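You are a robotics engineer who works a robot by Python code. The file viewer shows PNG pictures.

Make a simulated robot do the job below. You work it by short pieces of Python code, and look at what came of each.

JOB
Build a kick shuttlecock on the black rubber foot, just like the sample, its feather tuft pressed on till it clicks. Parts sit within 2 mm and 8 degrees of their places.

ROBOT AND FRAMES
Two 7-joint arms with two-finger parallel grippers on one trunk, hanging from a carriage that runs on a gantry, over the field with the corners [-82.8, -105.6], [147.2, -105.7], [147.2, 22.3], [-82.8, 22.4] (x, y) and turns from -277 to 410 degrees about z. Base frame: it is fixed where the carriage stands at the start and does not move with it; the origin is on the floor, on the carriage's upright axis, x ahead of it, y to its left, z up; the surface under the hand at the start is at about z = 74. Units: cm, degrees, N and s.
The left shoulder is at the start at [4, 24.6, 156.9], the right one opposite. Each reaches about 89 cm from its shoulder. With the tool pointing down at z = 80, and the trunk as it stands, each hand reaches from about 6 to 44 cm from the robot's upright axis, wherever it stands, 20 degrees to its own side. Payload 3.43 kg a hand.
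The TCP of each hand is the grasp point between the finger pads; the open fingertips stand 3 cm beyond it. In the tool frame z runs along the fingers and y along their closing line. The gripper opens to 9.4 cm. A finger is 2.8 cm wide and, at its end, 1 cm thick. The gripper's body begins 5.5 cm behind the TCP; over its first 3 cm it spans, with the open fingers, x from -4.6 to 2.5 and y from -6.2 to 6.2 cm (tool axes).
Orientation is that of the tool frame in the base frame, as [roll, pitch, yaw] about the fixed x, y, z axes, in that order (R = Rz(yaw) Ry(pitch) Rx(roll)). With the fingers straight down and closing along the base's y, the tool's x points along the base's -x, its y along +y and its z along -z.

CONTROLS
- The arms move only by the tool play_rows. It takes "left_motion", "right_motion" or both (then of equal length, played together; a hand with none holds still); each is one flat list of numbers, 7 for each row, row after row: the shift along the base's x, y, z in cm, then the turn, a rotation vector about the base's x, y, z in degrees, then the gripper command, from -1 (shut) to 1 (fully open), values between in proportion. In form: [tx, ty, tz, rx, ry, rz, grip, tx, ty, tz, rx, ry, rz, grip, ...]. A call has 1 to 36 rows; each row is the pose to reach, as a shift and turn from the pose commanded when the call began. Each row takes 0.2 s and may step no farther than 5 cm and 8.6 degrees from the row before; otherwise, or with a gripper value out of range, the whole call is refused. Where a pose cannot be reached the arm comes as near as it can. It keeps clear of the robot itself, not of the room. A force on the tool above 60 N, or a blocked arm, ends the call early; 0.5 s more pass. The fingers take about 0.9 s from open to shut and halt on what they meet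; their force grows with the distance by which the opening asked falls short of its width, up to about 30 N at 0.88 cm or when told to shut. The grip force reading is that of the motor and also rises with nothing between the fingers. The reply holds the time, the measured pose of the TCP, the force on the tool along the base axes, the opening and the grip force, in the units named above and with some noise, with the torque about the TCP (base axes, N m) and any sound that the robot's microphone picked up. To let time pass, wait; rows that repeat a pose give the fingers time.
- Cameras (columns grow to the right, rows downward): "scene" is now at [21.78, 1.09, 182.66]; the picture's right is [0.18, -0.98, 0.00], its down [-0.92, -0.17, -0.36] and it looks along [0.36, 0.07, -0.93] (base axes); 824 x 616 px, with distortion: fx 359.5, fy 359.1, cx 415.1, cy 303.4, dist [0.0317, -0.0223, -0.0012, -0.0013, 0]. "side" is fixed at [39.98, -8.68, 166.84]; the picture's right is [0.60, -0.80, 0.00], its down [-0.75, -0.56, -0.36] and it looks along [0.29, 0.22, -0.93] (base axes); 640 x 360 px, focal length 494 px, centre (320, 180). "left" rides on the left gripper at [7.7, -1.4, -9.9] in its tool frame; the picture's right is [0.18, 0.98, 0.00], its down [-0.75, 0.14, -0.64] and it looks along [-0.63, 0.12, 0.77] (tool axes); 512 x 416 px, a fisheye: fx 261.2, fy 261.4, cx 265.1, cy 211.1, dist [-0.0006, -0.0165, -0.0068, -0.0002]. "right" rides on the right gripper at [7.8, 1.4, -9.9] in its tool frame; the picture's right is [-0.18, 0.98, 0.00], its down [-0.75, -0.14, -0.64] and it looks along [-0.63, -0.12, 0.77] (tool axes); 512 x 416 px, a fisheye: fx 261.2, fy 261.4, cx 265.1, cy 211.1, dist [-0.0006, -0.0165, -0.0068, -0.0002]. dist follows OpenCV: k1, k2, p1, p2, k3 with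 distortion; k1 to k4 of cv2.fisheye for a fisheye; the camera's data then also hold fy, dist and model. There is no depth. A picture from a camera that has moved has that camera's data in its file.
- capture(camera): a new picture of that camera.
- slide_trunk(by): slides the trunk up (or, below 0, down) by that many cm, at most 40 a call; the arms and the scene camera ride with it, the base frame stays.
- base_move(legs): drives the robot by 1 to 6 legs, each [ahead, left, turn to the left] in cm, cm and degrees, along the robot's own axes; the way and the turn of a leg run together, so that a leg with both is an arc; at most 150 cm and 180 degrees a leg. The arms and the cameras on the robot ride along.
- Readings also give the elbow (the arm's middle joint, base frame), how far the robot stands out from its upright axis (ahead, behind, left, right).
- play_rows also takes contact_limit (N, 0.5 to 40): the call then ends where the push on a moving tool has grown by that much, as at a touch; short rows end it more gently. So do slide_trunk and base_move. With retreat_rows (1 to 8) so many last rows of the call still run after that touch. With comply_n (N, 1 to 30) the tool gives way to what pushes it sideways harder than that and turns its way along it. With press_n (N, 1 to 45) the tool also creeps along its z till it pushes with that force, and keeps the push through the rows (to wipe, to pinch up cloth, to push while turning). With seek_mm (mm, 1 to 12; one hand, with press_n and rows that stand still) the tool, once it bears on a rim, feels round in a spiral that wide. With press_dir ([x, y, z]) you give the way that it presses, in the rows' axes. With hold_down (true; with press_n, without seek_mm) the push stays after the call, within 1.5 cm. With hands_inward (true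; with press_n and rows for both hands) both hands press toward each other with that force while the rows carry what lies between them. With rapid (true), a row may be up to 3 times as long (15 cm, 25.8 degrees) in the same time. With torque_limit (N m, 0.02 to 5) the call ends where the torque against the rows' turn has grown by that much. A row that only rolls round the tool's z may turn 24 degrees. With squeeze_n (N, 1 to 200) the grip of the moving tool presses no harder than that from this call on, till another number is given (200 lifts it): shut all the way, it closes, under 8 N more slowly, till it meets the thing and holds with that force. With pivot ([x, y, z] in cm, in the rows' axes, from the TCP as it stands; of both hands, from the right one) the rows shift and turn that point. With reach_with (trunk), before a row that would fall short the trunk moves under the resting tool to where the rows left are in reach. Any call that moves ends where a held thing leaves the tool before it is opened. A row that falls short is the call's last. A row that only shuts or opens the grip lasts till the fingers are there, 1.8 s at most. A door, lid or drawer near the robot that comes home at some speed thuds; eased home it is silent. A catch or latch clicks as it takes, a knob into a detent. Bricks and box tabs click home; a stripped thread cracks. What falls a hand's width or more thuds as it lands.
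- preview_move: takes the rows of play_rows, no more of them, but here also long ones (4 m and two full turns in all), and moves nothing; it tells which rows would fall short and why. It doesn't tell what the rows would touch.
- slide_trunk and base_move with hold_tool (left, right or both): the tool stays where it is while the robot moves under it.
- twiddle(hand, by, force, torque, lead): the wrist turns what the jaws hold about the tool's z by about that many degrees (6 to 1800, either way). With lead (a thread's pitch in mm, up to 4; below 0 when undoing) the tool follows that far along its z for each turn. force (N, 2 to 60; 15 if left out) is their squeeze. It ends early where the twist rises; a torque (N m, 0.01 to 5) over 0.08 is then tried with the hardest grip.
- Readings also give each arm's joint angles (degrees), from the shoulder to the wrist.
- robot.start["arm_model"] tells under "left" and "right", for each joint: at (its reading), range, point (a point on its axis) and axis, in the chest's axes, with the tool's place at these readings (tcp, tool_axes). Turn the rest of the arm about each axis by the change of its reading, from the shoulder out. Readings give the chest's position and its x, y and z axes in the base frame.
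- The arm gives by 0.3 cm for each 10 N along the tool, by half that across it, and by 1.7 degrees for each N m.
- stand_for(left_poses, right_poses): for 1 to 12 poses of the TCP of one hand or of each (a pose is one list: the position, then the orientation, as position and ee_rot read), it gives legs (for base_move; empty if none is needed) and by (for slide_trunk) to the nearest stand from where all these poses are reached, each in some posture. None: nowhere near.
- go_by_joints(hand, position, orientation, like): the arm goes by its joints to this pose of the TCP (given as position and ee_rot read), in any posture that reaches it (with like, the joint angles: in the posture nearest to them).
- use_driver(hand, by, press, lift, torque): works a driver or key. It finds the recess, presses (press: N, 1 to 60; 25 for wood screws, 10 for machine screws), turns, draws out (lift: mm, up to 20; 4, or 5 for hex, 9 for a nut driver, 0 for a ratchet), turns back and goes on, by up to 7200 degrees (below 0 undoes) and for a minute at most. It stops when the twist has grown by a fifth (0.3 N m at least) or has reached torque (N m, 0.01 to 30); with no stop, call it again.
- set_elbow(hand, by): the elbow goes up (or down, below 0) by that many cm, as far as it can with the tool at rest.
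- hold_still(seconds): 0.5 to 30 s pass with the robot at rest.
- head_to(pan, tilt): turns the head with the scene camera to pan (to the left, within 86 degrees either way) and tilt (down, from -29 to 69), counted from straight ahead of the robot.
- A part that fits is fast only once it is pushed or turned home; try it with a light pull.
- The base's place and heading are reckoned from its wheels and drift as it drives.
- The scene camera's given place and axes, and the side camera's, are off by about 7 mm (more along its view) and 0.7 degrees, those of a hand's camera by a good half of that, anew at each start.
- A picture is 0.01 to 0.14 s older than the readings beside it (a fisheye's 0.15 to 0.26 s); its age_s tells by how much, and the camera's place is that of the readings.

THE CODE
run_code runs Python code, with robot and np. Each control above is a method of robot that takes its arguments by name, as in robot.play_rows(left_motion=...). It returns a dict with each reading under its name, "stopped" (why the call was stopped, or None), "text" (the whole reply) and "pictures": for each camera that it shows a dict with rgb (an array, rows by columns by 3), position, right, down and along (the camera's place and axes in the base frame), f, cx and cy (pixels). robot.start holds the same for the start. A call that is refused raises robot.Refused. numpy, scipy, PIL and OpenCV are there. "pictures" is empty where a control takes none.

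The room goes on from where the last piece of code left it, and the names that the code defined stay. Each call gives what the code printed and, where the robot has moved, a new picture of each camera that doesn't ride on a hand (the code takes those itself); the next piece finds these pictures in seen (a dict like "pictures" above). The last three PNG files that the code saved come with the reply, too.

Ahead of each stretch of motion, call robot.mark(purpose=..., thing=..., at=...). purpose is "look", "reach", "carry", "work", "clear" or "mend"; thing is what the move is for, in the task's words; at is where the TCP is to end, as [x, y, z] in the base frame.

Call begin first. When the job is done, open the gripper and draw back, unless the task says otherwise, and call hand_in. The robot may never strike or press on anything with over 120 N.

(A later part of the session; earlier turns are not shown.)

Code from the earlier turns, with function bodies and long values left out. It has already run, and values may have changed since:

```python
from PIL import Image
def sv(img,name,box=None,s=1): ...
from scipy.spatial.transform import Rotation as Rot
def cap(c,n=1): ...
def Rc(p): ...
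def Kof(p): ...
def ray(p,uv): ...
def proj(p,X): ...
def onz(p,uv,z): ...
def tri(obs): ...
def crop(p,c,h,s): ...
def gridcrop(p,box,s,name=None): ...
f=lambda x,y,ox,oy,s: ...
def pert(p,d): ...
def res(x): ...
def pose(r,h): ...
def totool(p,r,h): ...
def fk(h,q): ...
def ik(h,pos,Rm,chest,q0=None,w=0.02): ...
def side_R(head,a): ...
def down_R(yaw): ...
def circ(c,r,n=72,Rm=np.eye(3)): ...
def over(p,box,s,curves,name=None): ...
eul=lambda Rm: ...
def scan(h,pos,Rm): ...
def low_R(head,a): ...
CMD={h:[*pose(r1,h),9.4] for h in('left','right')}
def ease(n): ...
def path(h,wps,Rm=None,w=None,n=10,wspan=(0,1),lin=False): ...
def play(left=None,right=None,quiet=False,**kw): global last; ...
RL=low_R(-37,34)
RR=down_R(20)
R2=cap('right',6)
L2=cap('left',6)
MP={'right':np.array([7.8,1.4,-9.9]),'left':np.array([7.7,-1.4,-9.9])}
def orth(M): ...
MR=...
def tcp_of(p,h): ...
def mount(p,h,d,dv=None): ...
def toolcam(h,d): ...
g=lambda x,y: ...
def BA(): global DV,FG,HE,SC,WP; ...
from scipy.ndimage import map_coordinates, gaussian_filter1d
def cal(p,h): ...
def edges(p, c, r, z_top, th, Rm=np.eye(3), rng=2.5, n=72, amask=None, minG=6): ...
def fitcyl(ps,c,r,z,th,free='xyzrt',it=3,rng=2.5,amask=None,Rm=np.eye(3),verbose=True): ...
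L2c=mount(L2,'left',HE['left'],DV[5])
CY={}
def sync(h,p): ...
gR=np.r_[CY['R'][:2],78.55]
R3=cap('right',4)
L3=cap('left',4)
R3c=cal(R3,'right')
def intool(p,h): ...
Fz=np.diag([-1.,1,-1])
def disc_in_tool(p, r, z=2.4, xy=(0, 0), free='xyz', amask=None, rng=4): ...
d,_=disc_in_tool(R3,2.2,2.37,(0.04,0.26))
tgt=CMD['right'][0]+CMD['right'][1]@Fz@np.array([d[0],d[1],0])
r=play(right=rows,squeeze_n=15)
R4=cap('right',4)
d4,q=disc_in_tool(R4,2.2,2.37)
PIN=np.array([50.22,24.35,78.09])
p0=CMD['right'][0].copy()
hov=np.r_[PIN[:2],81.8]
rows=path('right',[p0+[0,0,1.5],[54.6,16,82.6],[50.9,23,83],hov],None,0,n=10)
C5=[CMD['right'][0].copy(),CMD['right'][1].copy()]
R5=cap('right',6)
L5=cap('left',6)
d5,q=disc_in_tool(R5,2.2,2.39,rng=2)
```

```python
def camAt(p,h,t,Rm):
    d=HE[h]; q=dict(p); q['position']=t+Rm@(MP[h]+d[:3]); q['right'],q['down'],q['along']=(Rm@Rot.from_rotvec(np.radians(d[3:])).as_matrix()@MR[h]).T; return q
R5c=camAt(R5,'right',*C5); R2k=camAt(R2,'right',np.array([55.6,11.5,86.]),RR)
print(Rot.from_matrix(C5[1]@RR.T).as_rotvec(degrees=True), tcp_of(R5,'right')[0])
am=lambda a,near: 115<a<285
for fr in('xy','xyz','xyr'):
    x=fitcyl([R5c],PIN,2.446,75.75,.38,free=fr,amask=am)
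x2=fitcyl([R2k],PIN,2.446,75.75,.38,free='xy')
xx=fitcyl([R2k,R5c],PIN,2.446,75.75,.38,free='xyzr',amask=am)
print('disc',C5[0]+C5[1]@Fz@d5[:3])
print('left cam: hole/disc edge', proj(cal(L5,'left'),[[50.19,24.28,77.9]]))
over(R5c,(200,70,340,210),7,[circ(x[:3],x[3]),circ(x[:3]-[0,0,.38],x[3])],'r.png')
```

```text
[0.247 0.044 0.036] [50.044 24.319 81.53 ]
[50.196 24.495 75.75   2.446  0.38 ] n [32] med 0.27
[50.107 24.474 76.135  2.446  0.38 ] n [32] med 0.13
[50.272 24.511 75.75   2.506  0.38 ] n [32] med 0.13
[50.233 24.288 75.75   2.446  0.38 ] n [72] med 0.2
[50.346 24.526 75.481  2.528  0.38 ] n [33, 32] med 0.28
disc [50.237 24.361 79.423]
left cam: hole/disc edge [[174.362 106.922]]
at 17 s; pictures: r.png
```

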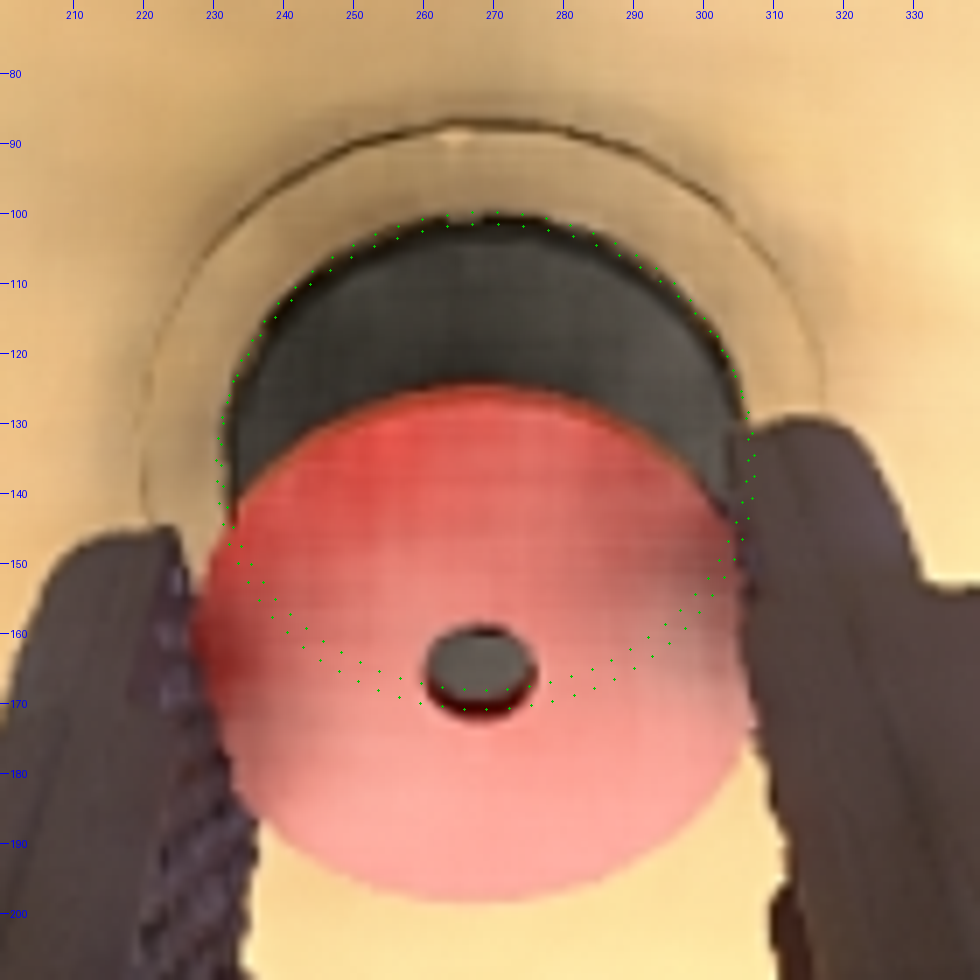

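```python
L5c=dict(L2c); L5c['rgb']=L5['rgb']
def subedge(p,a,b,ch=None):
    a=np.array(a,float);b=np.array(b,float); s=np.linspace(0,1,200); Q=a+s[:,None]*(b-a); img=p['rgb'].astype(float)
    pr=np.array([map_coordinates(img[...,k],[Q[:,1],Q[:,0]],order=1) for k in range(3)])
    G=np.linalg.norm(gaussian_filter1d(pr,0.6/np.linalg.norm(b-a)*200,axis=1,order=1),axis=0); return Q[np.argmax(G)]
def azi(p,uv):
    d=ray(p,uv)[0]; return np.degrees(np.arctan2(d[1],d[0]))
az=[]
for v in(96,99,102):
    u=178.2-(v-96)*.2; a=subedge(L5c,(u-7,v),(u-1,v)); b=subedge(L5c,(u-.5,v),(u+6,v)); az.append((azi(L5c,a),azi(L5c,b)))
az=np.array(az); print(az,az.mean()); D=np.linalg.norm(WP['pin'][:2]-L5c['position'][:2]); print(D,'pin dia',np.radians(np.diff(az).mean())*D)
e=subedge(L5c,(149,113.5),(156,113.5)); print(e,azi(L5c,e),'disc centre az',azi(L5c,e)+np.degrees(np.arcsin(2.2/D)),'offset cm (left +)',np.radians(azi(L5c,e)+np.degrees(np.arcsin(2.2/D))-az.mean())*D)
x=fitcyl([R5c],[50.22,24.49],2.38,75.9,0,free='xyr',amask=am,rng=1.5)
x=fitcyl([R5c],[50.22,24.49],3.4,75.15,0,free='xyr',amask=am,rng=2.5)
```

```text
[[-54.162 -52.727]
 [-54.144 -52.733]
 [-54.182 -52.678]] -53.4376186176215
28.092837349740456 pin dia 0.7110814858882458
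[152.799 113.5  ] -58.046688858533486 disc centre az -53.555155679419855 offset cm (left +) -0.05762989155097464
[50.278 24.491 75.9    2.386  0.   ] n [26] med 0.1
[50.29  24.513 75.15   3.36   0.   ] n [10] med 0.12
at 17 s; pictures: none, as the robot has not moved
```

```python
PC=np.array([50.225,24.48])
robot.mark(purpose='carry',thing='large red disc',at=[*PC,79.0])
p0=CMD['right'][0]
rows=np.array([np.r_[np.r_[PC,z]-p0,0,0,0,-1] for z in(81.3,80.9,80.6,80.3,79.9,79.4,79.0)])
r6=play(right=rows,contact_limit=3)
R6=cap('right',4); L6=cap('left',4)
gridcrop(R6,(200,90,340,210),6,'r.png'); gridcrop(L6,(120,55,250,160),7,'l.png')
```

```text
t: 18.8
right_position: [50.18, 24.44, 80.71]
right_ee_rot: [179.6, 0.1, -160.1]
right_contact_force: [-0.2, 0.1, 0.9]
right_ft_torque: [-0.02, 0.0, 0.01]
right_gripper_width: 4.04
right_finger_force: 14.4
stopped in row 4 (right hand): the force on the tool changed by as much as was asked; the commanded pose now lies on the row's line, as far along as the tool got
at 19 s; pictures: scene, side, r.png, l.png
```

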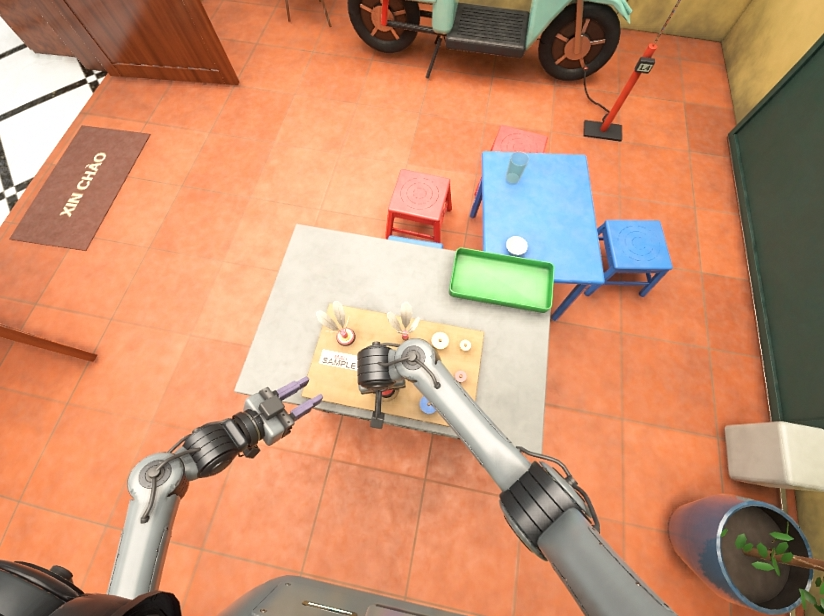

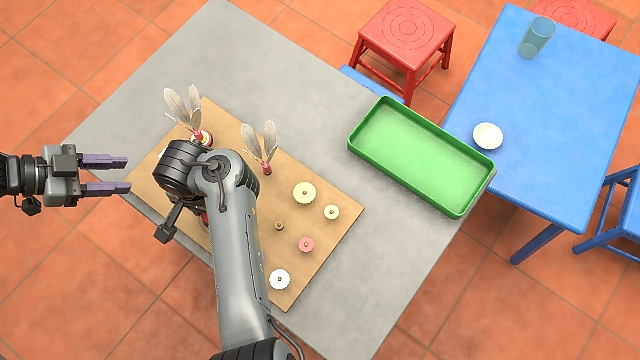

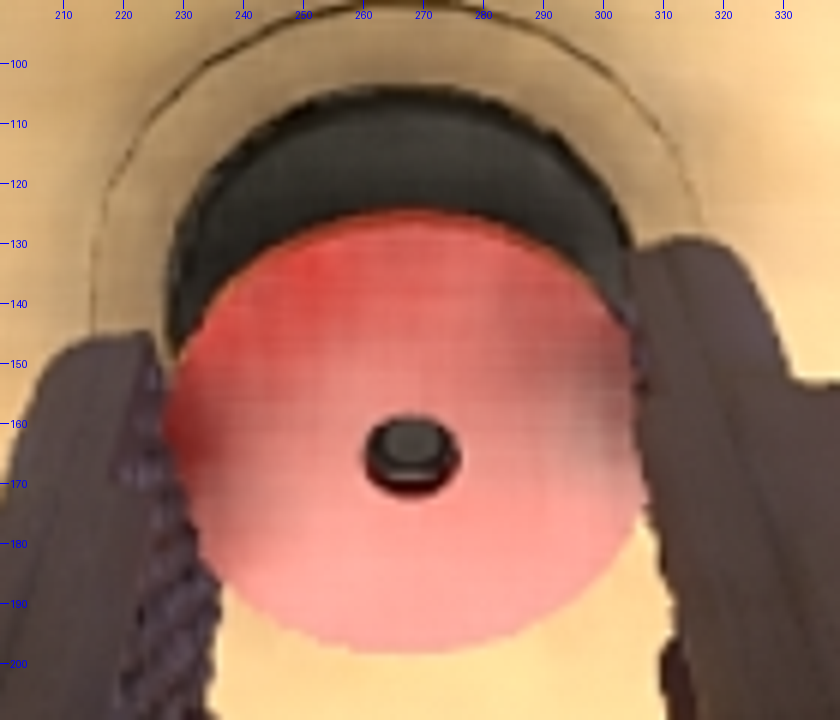

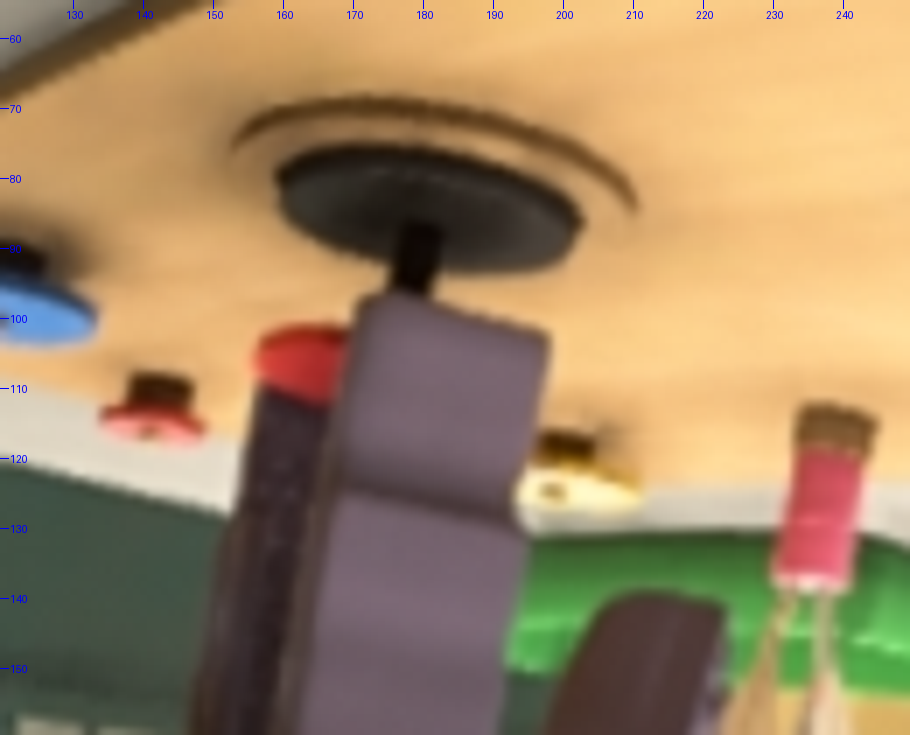

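```python
R6=cap('right',12)
d6,q=disc_in_tool(R6,2.2,2.39,rng=2)
h6=fitcyl([q],d6[:2],.41,d6[2],0,free='xyr',rng=1.5)
for z in(-2.68,-2.6,-2.5): fitcyl([q],[0,0],.25,z,0,free='xyr',rng=1.2,amask=lambda a,n:True)
q2=dict(q); q2['rgb']=(255*(R6['rgb']/255.)**.5).astype(np.uint8)
a=over(q2,(254,152,282,180),24,[circ(h6[:3],h6[3],24),circ(h6[:3]-[0,0,.3],h6[3],24)])
b=gridcrop(R2,(420,86,448,114),24)
Image.fromarray(np.hstack([np.array(a),np.array(b)])).save('r.png')
R6c=camAt(R6,'right',np.r_[PC,80.75],C5[1])
x=fitcyl([R6c],[50.22,24.49],2.38,75.9,0,free='xyr',amask=am,rng=1.5)
```

```text
[-0.17   0.016 -2.141  2.2    0.   ] n [56] med 0.26
[-0.106  0.031 -2.141  0.414  0.   ] n [72] med 0.1
[ 0.016  0.029 -2.68   0.252  0.   ] n [53] med 0.14
[-0.03   0.036 -2.6    0.251  0.   ] n [53] med 0.15
[-0.081  0.041 -2.5    0.244  0.   ] n [52] med 0.14
[50.218 24.496 75.9    2.379  0.   ] n [24] med 0.16
at 19 s; pictures: r.png
```

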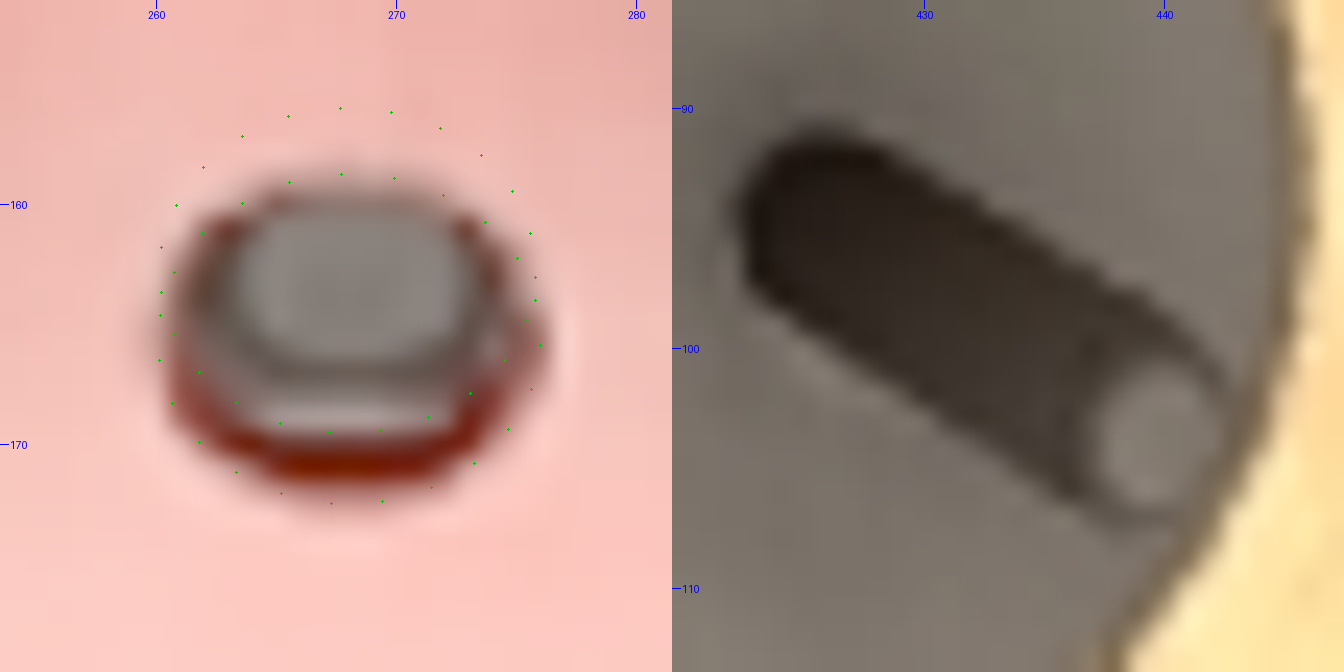

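```python
fw=np.array([np.cos(np.radians(20)),np.sin(np.radians(20))]); lf=np.array([-fw[1],fw[0]])
dxy=-0.07*fw+0.025*lf; z0=80.78
rows=np.array([np.r_[dxy,z-z0,0,0,0,-1] for z in(80.78,80.55,80.3,79.9,79.4,79.0)])
CMD['right']=[np.r_[PC,z0],C5[1].copy(),0]
r7=play(right=rows,contact_limit=5)
R7=cap('right',4); L7=cap('left',4)
gridcrop(R7,(200,90,340,210),6,'r.png'); gridcrop(L7,(120,55,250,160),7,'l.png')
```

```text
t: 20.4
right_position: [50.05, 24.39, 79.06]
right_ee_rot: [179.6, 0.1, -160.1]
right_contact_force: [-1.3, 0.5, 0.3]
right_ft_torque: [0.0, 0.01, -0.02]
right_gripper_width: 4.04
right_finger_force: 14.4
at 20 s; pictures: scene, side, r.png, l.png
```

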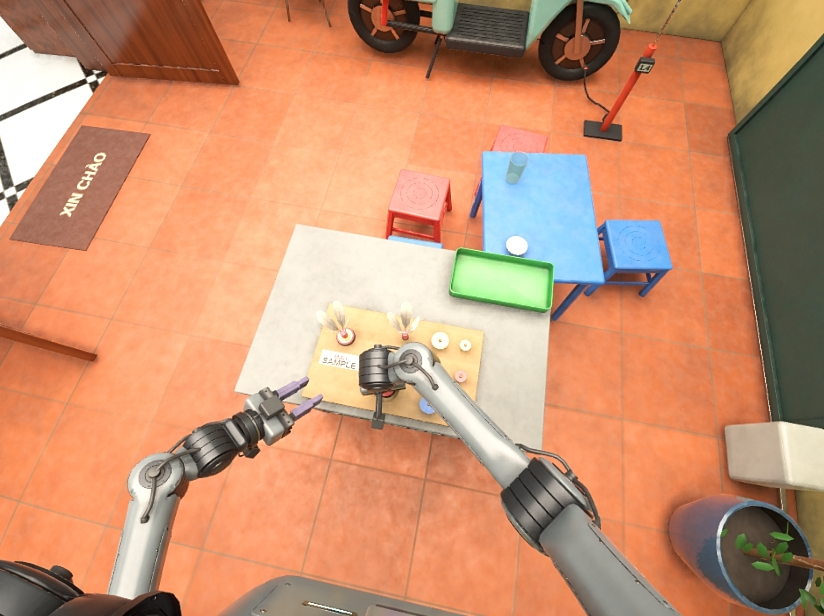

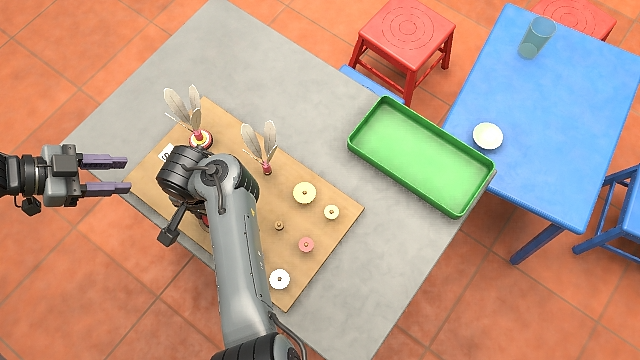

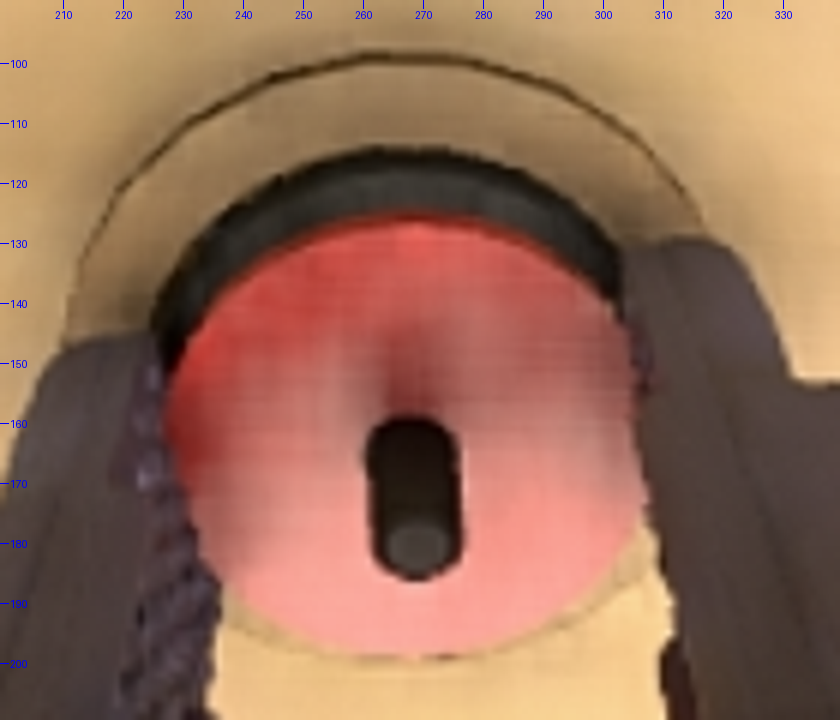

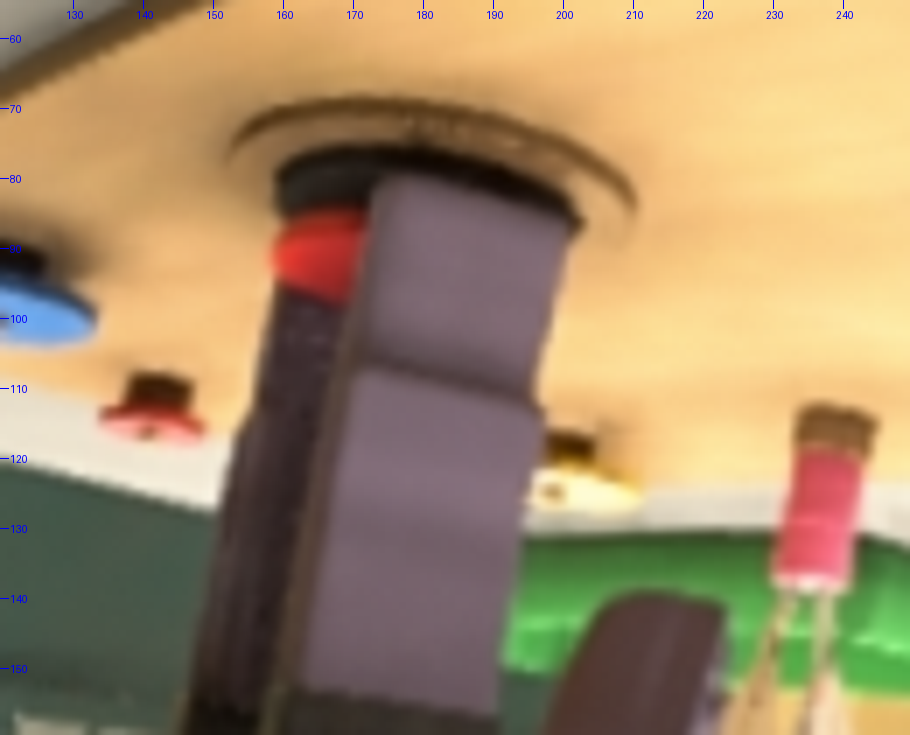

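```python
PC=CMD['right'][0][:2].copy(); print(PC)
R7c=camAt(R7,'right',CMD['right'][0],CMD['right'][1]); fitcyl([R7c],PC,2.38,75.9,0,free='xyr',amask=am,rng=1.5)
robot.mark(purpose='clear',thing='large red disc',at=[*PC,78.85])
r=play(right=np.array([[0,0,-.15,0,0,0,5.0/4.7-1]]*3),squeeze_n=15)
R8=cap('right',2); gridcrop(R8,(200,90,340,210),5,'r0.png')
gW=np.array([48.2,6.89,78.67])
robot.mark(purpose='reach',thing='silver-white washer',at=gW.tolist())
rows=path('right',[np.r_[PC,81.8],[49.8,21.5,83.2],[48.5,9,82.6],gW+[0,0,1.8],gW],None,4.9,n=13)
r9=play(right=rows)
R9=cap('right',4); L9=cap('left',4)
d9,q=disc_in_tool(R9,1.82,2.52,rng=3)
over(q,(170,90,370,230),5,[circ(d9[:3],1.82),circ(d9[:3],.4,16)],'r.png'); gridcrop(L9,(80,55,250,160),7,'l.png')
```

```text
[50.151 24.48 ]
[50.035 24.473 75.9    2.28   0.   ] n [25] med 0.19
t: 21.1
right_position: [50.09, 24.4, 78.81]
right_ee_rot: [179.6, 0.1, -160.2]
right_contact_force: [0.1, -0.6, -0.4]
right_mean force: [-0.49, -0.74, 1.01]
right_ft_torque: [-0.01, 0.01, -0.03]
right_gripper_width: 5.03
right_finger_force: 0.2
t: 24.7
right_position: [48.16, 6.88, 78.71]
right_ee_rot: [179.6, -0.2, -160.2]
right_contact_force: [0.2, 0.1, 0.7]
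right_ft_torque: [-0.01, -0.01, 0.01]
right_gripper_width: 4.92
right_finger_force: 0.0
[ 0.017  0.017 -2.498  1.82   0.   ] n [72] med 0.2
at 25 s; pictures: scene, side, r0.png, r.png, l.png
```

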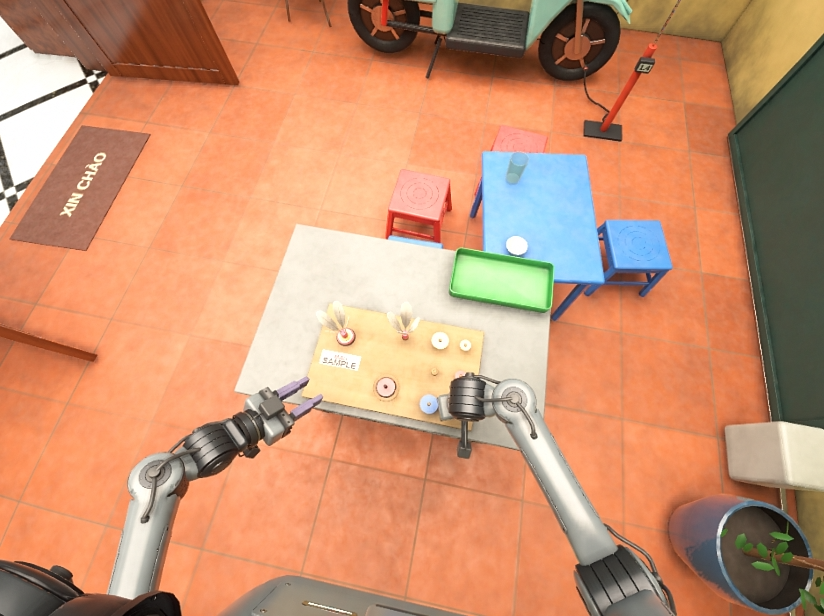

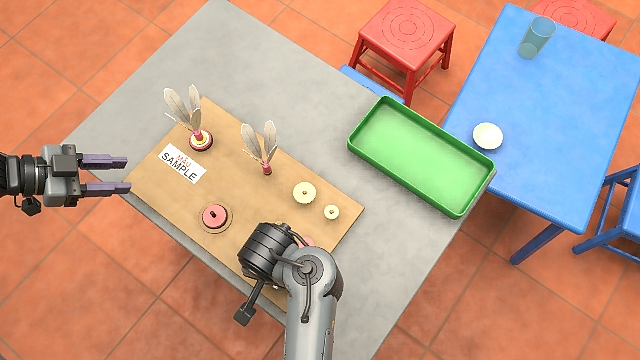

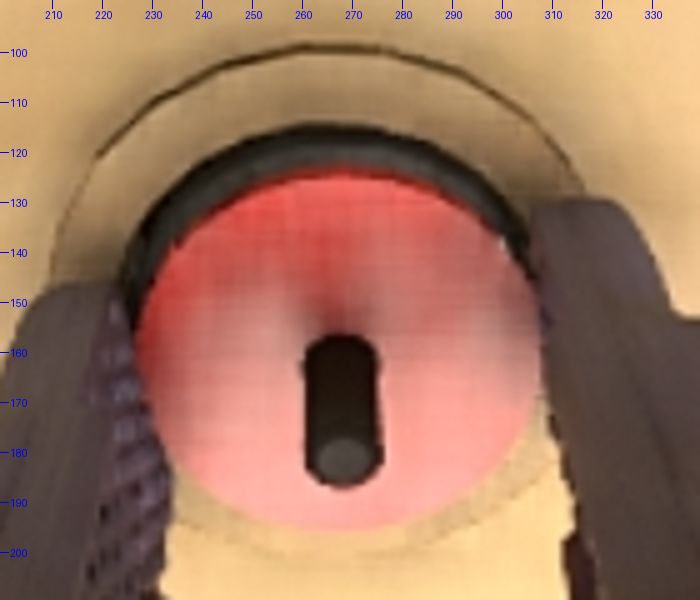

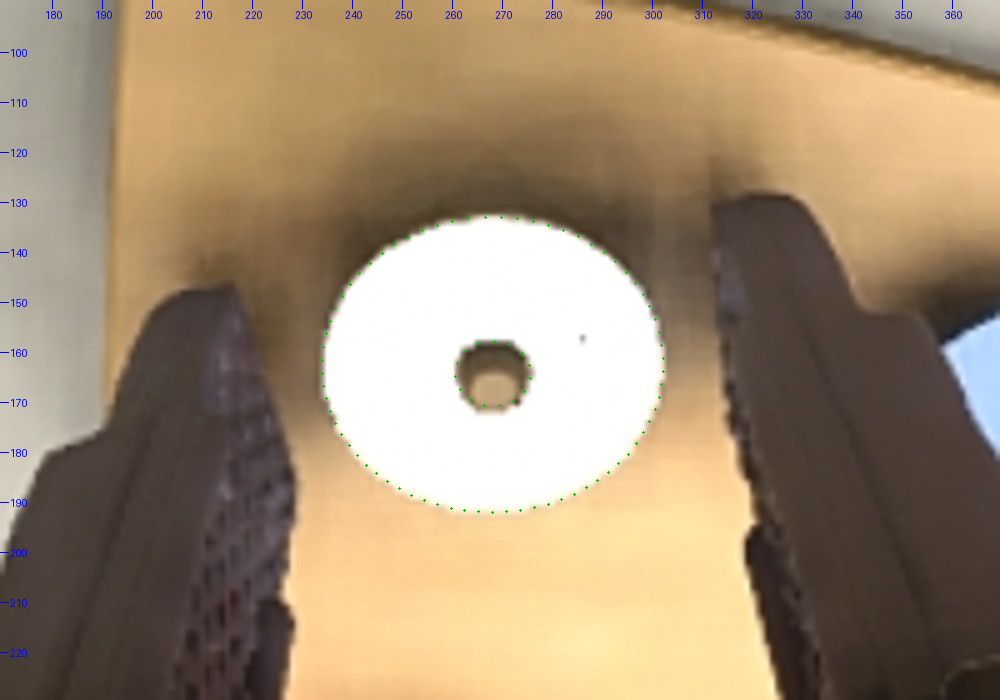

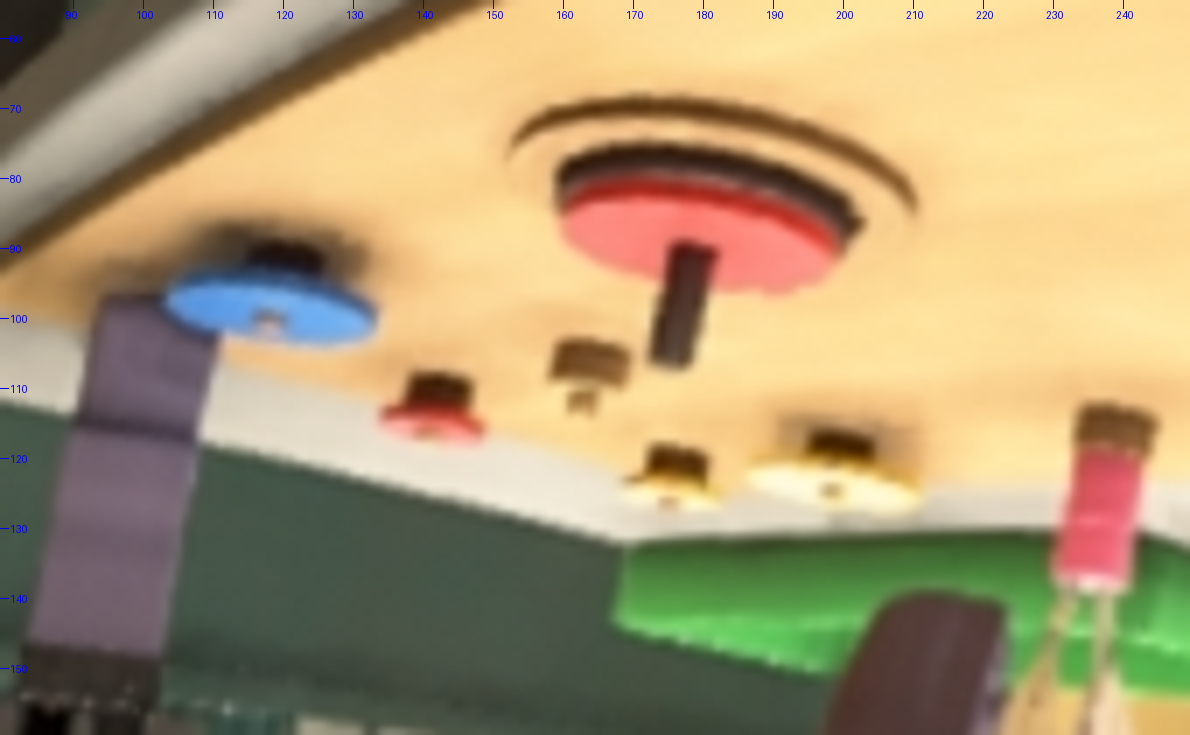

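```python
_,q7=disc_in_tool(R7,2.2,2.39,rng=2)
for z in(-.9,-.8,-.7): fitcyl([q7],onz(q7,[(268.7,180.5)],z)[0],.25,z,0,free='xyr',rng=1.2)
robot.mark(purpose='reach',thing='silver-white washer',at=gW.tolist())
r=play(right=np.array([[0,0,0,0,0,0,-1.]]*2),squeeze_n=15)
R10=cap('right',4); d10,q=disc_in_tool(R10,1.82,2.5,rng=2)
over(q,(190,100,350,220),5,[circ(d10[:3],1.82),circ(d10[:3],.4,16)],'r0.png')
if 3.0<r['right_gripper_width']<3.8 and np.hypot(*d10[:2])<.2:
    p0=CMD['right'][0].copy(); off=(CMD['right'][1]@Fz@np.r_[d10[:2],0])[:2]; hov=np.r_[PC-off,81.45]
    robot.mark(purpose='carry',thing='silver-white washer',at=[*hov[:2],79.3])
    rows=path('right',[p0+[0,0,1.5],[48.5,10,82.2],[49.9,22.3,82.6],hov],None,0,n=12)
    r11=play(right=rows); C11=[CMD['right'][0].copy(),CMD['right'][1].copy()]
    R11=cap('right',6); L11=cap('left',4)
    d11,q=disc_in_tool(R11,1.82,2.5,rng=2)
    over(q,(200,80,340,210),7,[circ(d11[:3],1.82),circ(d11[:3],.4,16)],'r.png'); gridcrop(L11,(120,55,250,160),7,'l.png')
```

```text
[ 0.013  0.011 -2.335  2.2    0.   ] n [59] med 0.19
[ 0.071  0.039 -0.9    0.286  0.   ] n [51] med 0.08
[ 0.005  0.046 -0.8    0.285  0.   ] n [55] med 0.1
[-0.061  0.059 -0.7    0.281  0.   ] n [52] med 0.09
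t: 26.1
right_position: [48.16, 6.9, 78.71]
right_ee_rot: [179.6, -0.2, -160.2]
right_contact_force: [-1.1, 0.6, -0.6]
right_mean force: [0.22, 0.05, 0.09]
right_ft_torque: [0.0, -0.01, 0.0]
right_gripper_width: 3.3
right_finger_force: 14.5
[ 0.084  0.009 -2.549  1.82   0.   ] n [60] med 0.19
t: 29.2
right_position: [50.05, 24.38, 81.51]
right_ee_rot: [179.6, -0.2, -160.2]
right_contact_force: [-0.3, 0.4, 0.1]
right_ft_torque: [0.01, 0.01, -0.01]
right_gripper_width: 3.3
right_finger_force: 14.4
[ 0.085  0.004 -2.547  1.82   0.   ] n [60] med 0.18
at 29 s; pictures: scene, side, r0.png, r.png, l.png
```

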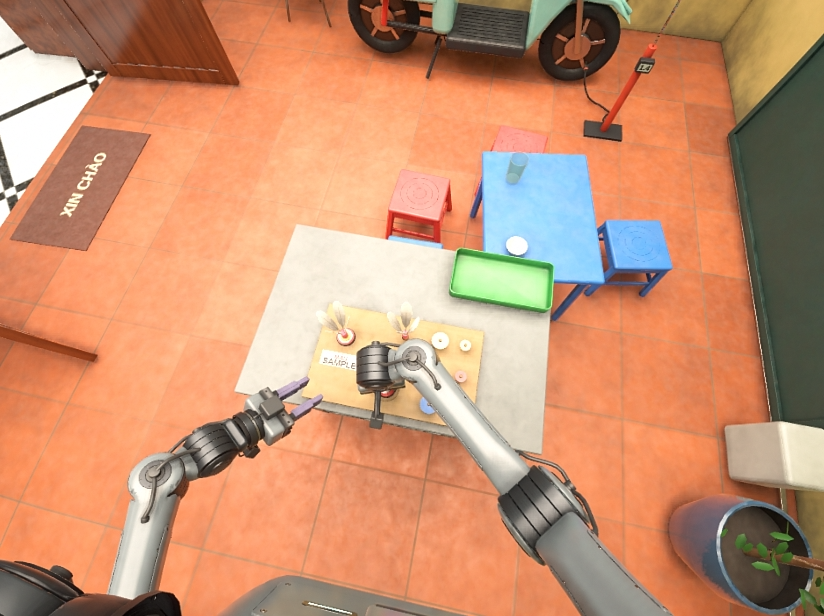

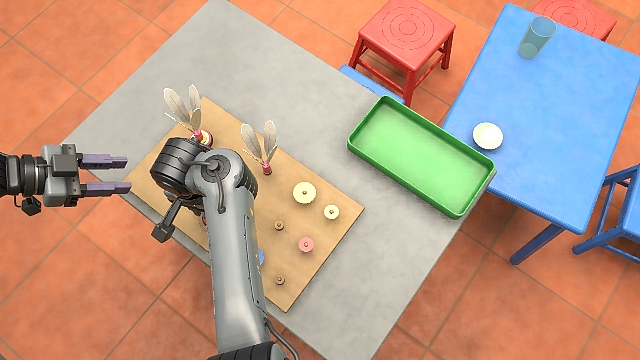

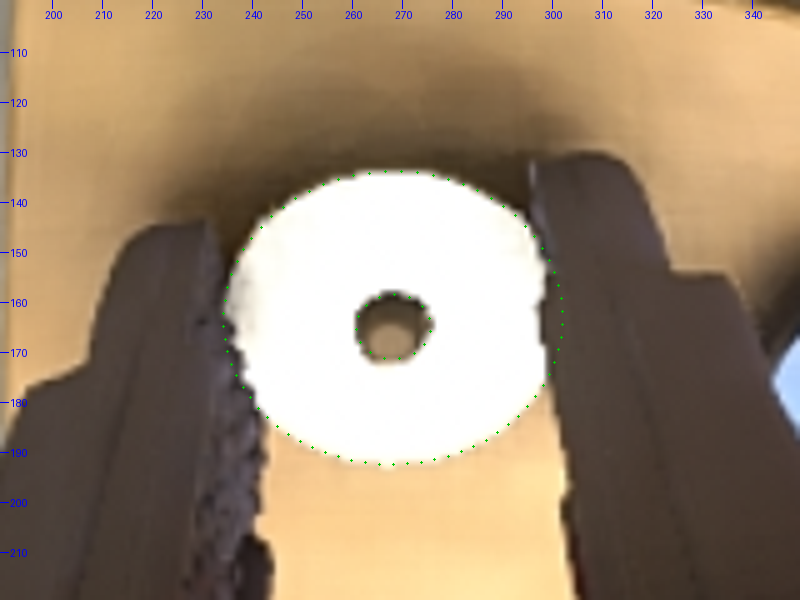

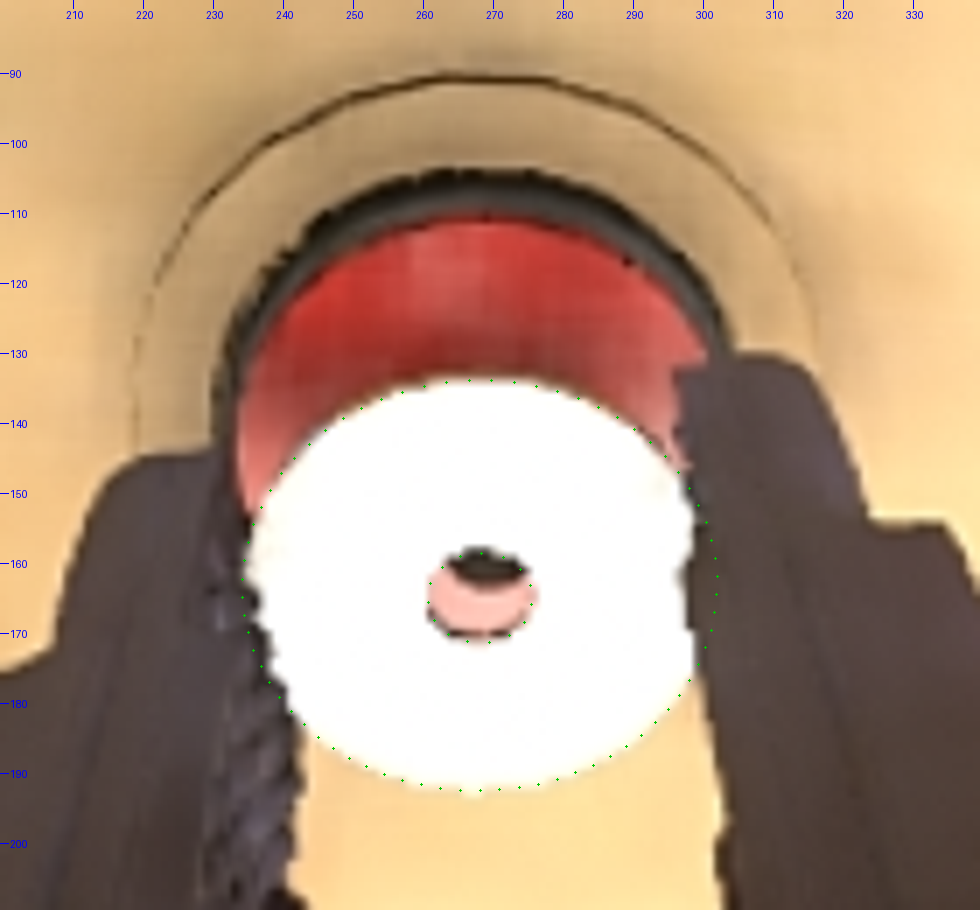

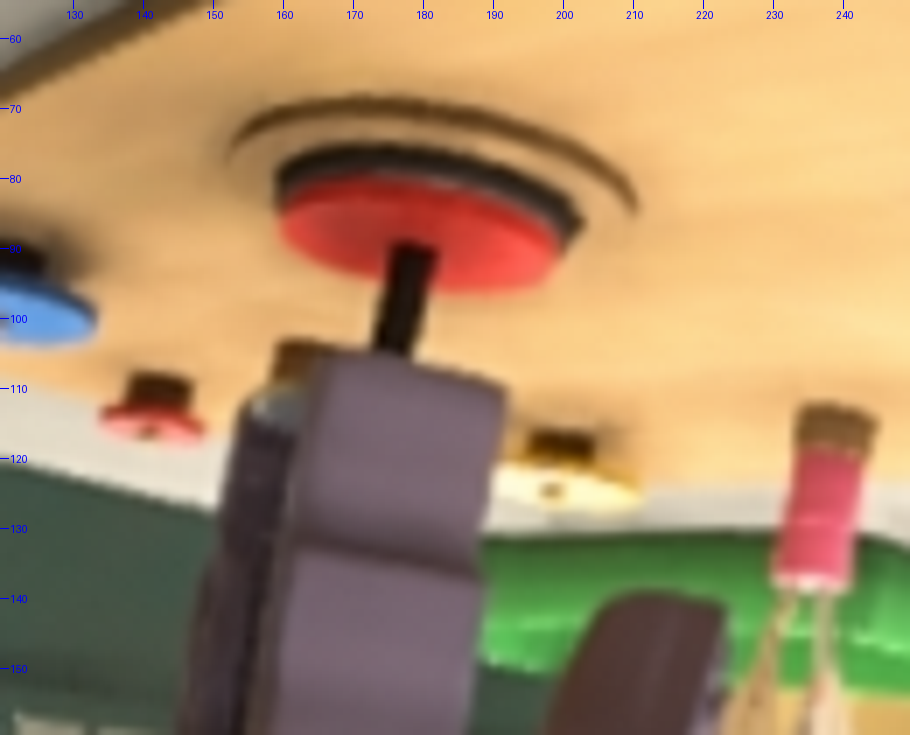

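```python
d8,q8=disc_in_tool(R8,2.2,2.65,rng=2); print('red top z',78.85+d8[2])
for z in(d8[2]+2.0,d8[2]+2.1): print(z,onz(q8,[(268.0,181.3)],z))
_,q=disc_in_tool(R11,1.82,2.5,rng=2)
hh=fitcyl([q],d11[:2],.41,d11[2],0,free='xyr',rng=1.5,amask=lambda a,n: not 120<a<240)
am2=lambda a,near: 85<a<255
zr=78.85+d8[2]-81.45
x=fitcyl([q],[0.05,0],2.2,zr,0,free='xy',amask=am2,rng=1.5); x=fitcyl([q],[0.05,0],2.2,zr,0,free='xyz',amask=am2,rng=1.5)
e=subedge(R11,(268.6,160.5),(268.6,166)); print(e,[ (dz,onz(q,[e],zr+dz)[0].round(3)) for dz in(2.0,2.1)])
over(q,(254,150,282,178),24,[circ(hh[:3],hh[3],24),circ([hh[0],hh[1],zr+2.05],.28,24),circ([hh[0],hh[1],zr+1.85],.35,24)],'r.png')
```

```text
[ 0.017 -0.01  -2.646  2.2    0.   ] n [69] med 0.2
red top z 76.20355210721941
-0.6464478927805839 [[-0.131  0.013 -0.646]]
-0.5464478927805838 [[-0.197  0.023 -0.546]]
[ 0.085  0.004 -2.547  1.82   0.   ] n [60] med 0.18
[ 0.062  0.008 -2.547  0.423  0.   ] n [48] med 0.2
[ 0.169  0.038 -5.246  2.2    0.   ] n [30] med 0.1
[ 0.177  0.037 -5.274  2.2    0.   ] n [30] med 0.1
[268.6   163.817] [(2.0, array([ 0.412, -0.016, -3.246])), (2.1, array([ 0.355, -0.007, -3.146]))]
at 29 s; pictures: r.png
```

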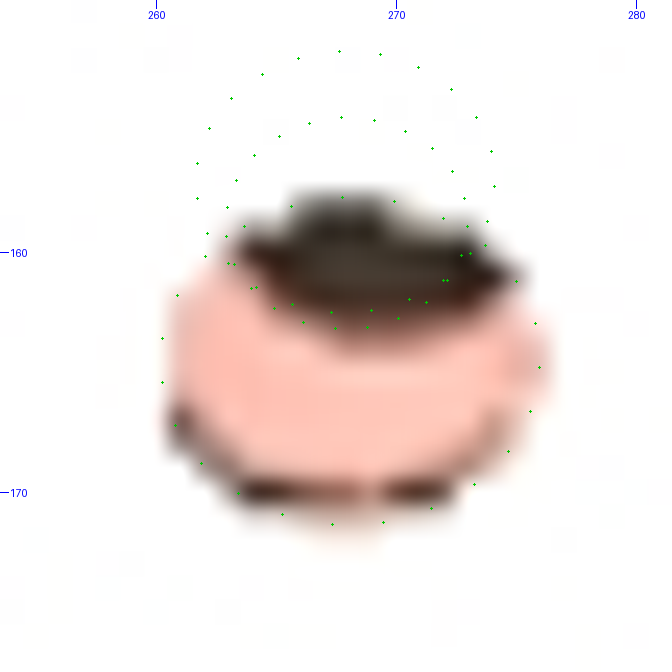

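```python
dxy=0.045*fw+0.03*lf; z0=CMD['right'][0][2]
robot.mark(purpose='carry',thing='silver-white washer',at=[*(CMD['right'][0][:2]+dxy),79.3])
rows=np.array([np.r_[dxy,z-z0,0,0,0,-1] for z in(81.15,80.85,80.6,80.3,79.8,79.3)])
r12=play(right=rows,contact_limit=4)
R12=cap('right',4); L12=cap('left',4)
gridcrop(R12,(200,90,340,210),6,'r.png'); gridcrop(L12,(120,55,250,160),7,'l.png')
```

```text
t: 30.9
right_position: [49.94, 24.6, 79.41]
right_ee_rot: [179.6, -0.1, -160.3]
right_contact_force: [0.9, -0.5, 0.7]
right_ft_torque: [0.0, -0.01, -0.02]
right_gripper_width: 3.3
right_finger_force: 14.6
at 31 s; pictures: scene, side, r.png, l.png
```

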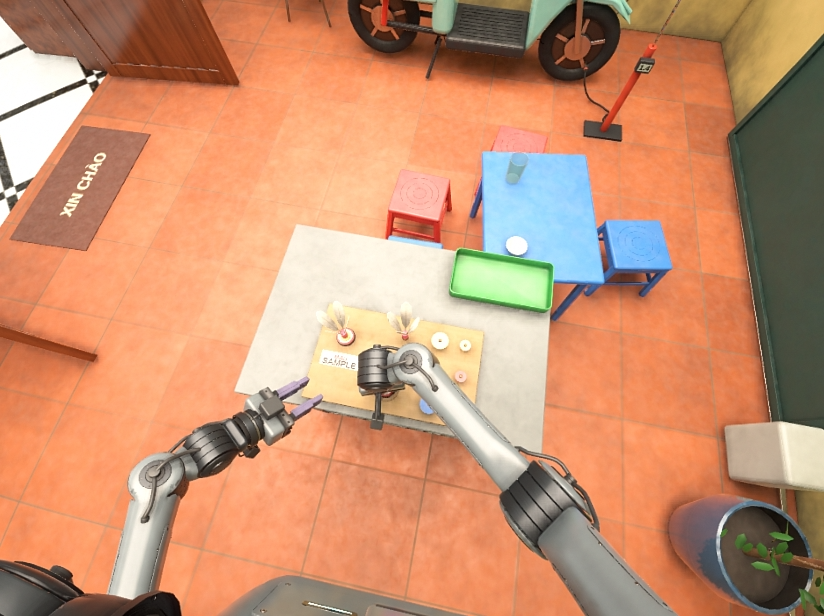

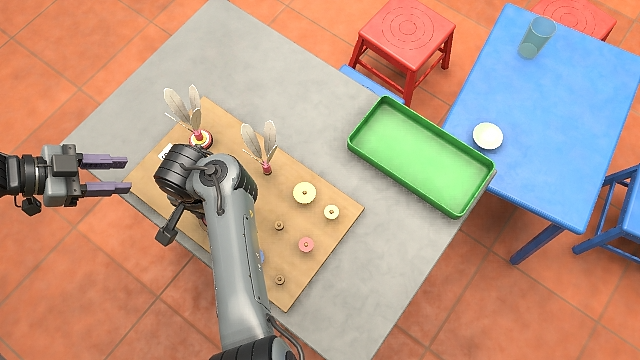

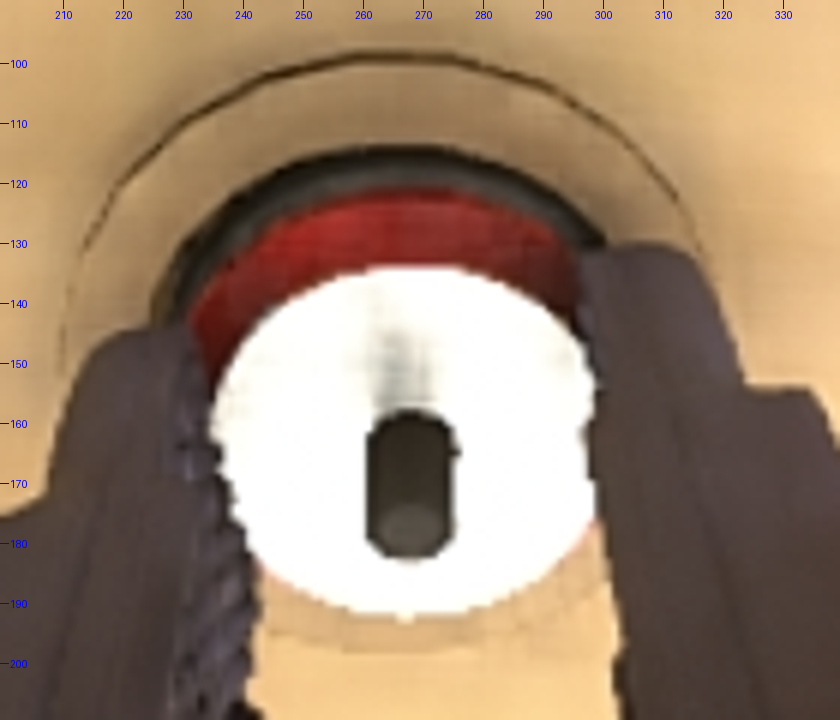

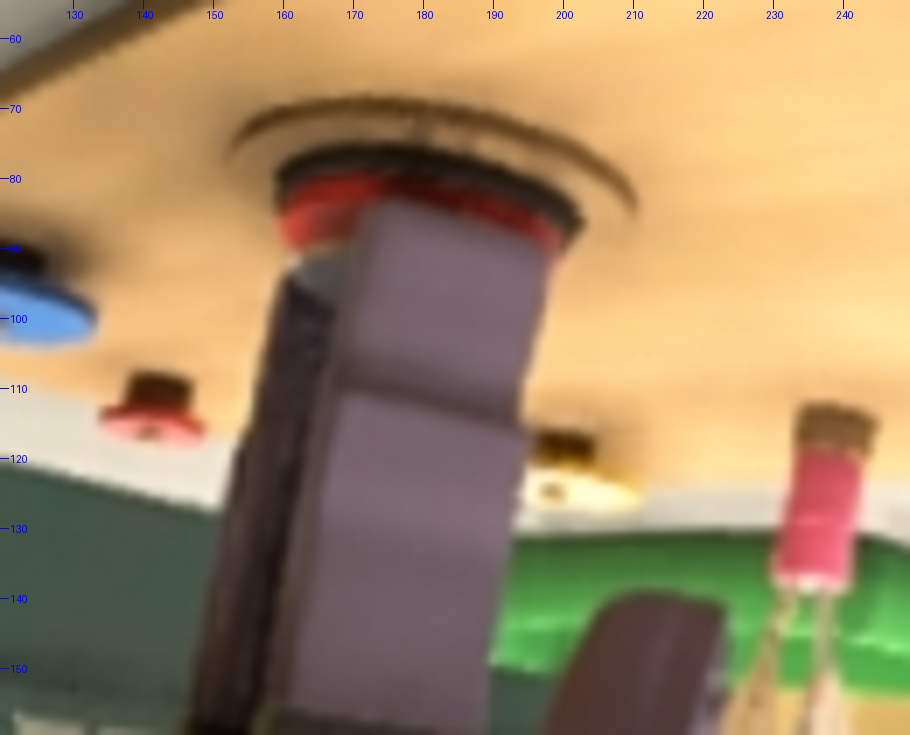

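```python
P12=CMD['right'][0].copy()
robot.mark(purpose='clear',thing='silver-white washer',at=[*P12[:2],79.25])
r=play(right=np.array([[0,0,-.05,0,0,0,4.2/4.7-1]]*3),squeeze_n=15)
R13=cap('right',2); gridcrop(R13,(200,90,340,210),5,'r0.png')
gy=np.array([64.2,6.87,78.75])
robot.mark(purpose='reach',thing='small yellow disc',at=gy.tolist())
rows=path('right',[np.r_[P12[:2],81.8],[50.6,21.5,83.2],[55,12,83.2],[62.5,7.3,82.2],gy+[0,0,1.8],gy],None,4.1,n=15)
r14=play(right=rows); C14=[CMD['right'][0].copy(),CMD['right'][1].copy()]
R14=cap('right',4); L14=cap('left',4)
d14,q=disc_in_tool(R14,1.4,2.4,rng=3)
over(q,(170,20,512,260),3,[circ(d14[:3],1.4),circ(d14[:3],.4,16)],'r.png'); gridcrop(L14,(80,55,250,160),7,'l.png')
```

```text
t: 32.3
right_position: [50.0, 24.34, 79.31]
right_ee_rot: [179.6, -0.2, -160.2]
right_contact_force: [-0.3, -0.2, -0.5]
right_mean force: [0.15, -0.1, 0.03]
right_ft_torque: [0.02, 0.0, 0.0]
right_gripper_width: 4.19
right_finger_force: 0.1
t: 35.7
right_position: [64.08, 6.93, 78.79]
right_ee_rot: [179.7, 0.0, -160.0]
right_contact_force: [0.0, -0.6, -0.6]
right_ft_torque: [-0.01, 0.02, -0.04]
right_gripper_width: 4.19
right_finger_force: 0.1
[ 0.019 -0.082 -2.658  1.4    0.   ] n [72] med 0.1
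at 36 s; pictures: scene, side, r0.png, r.png, l.png
```

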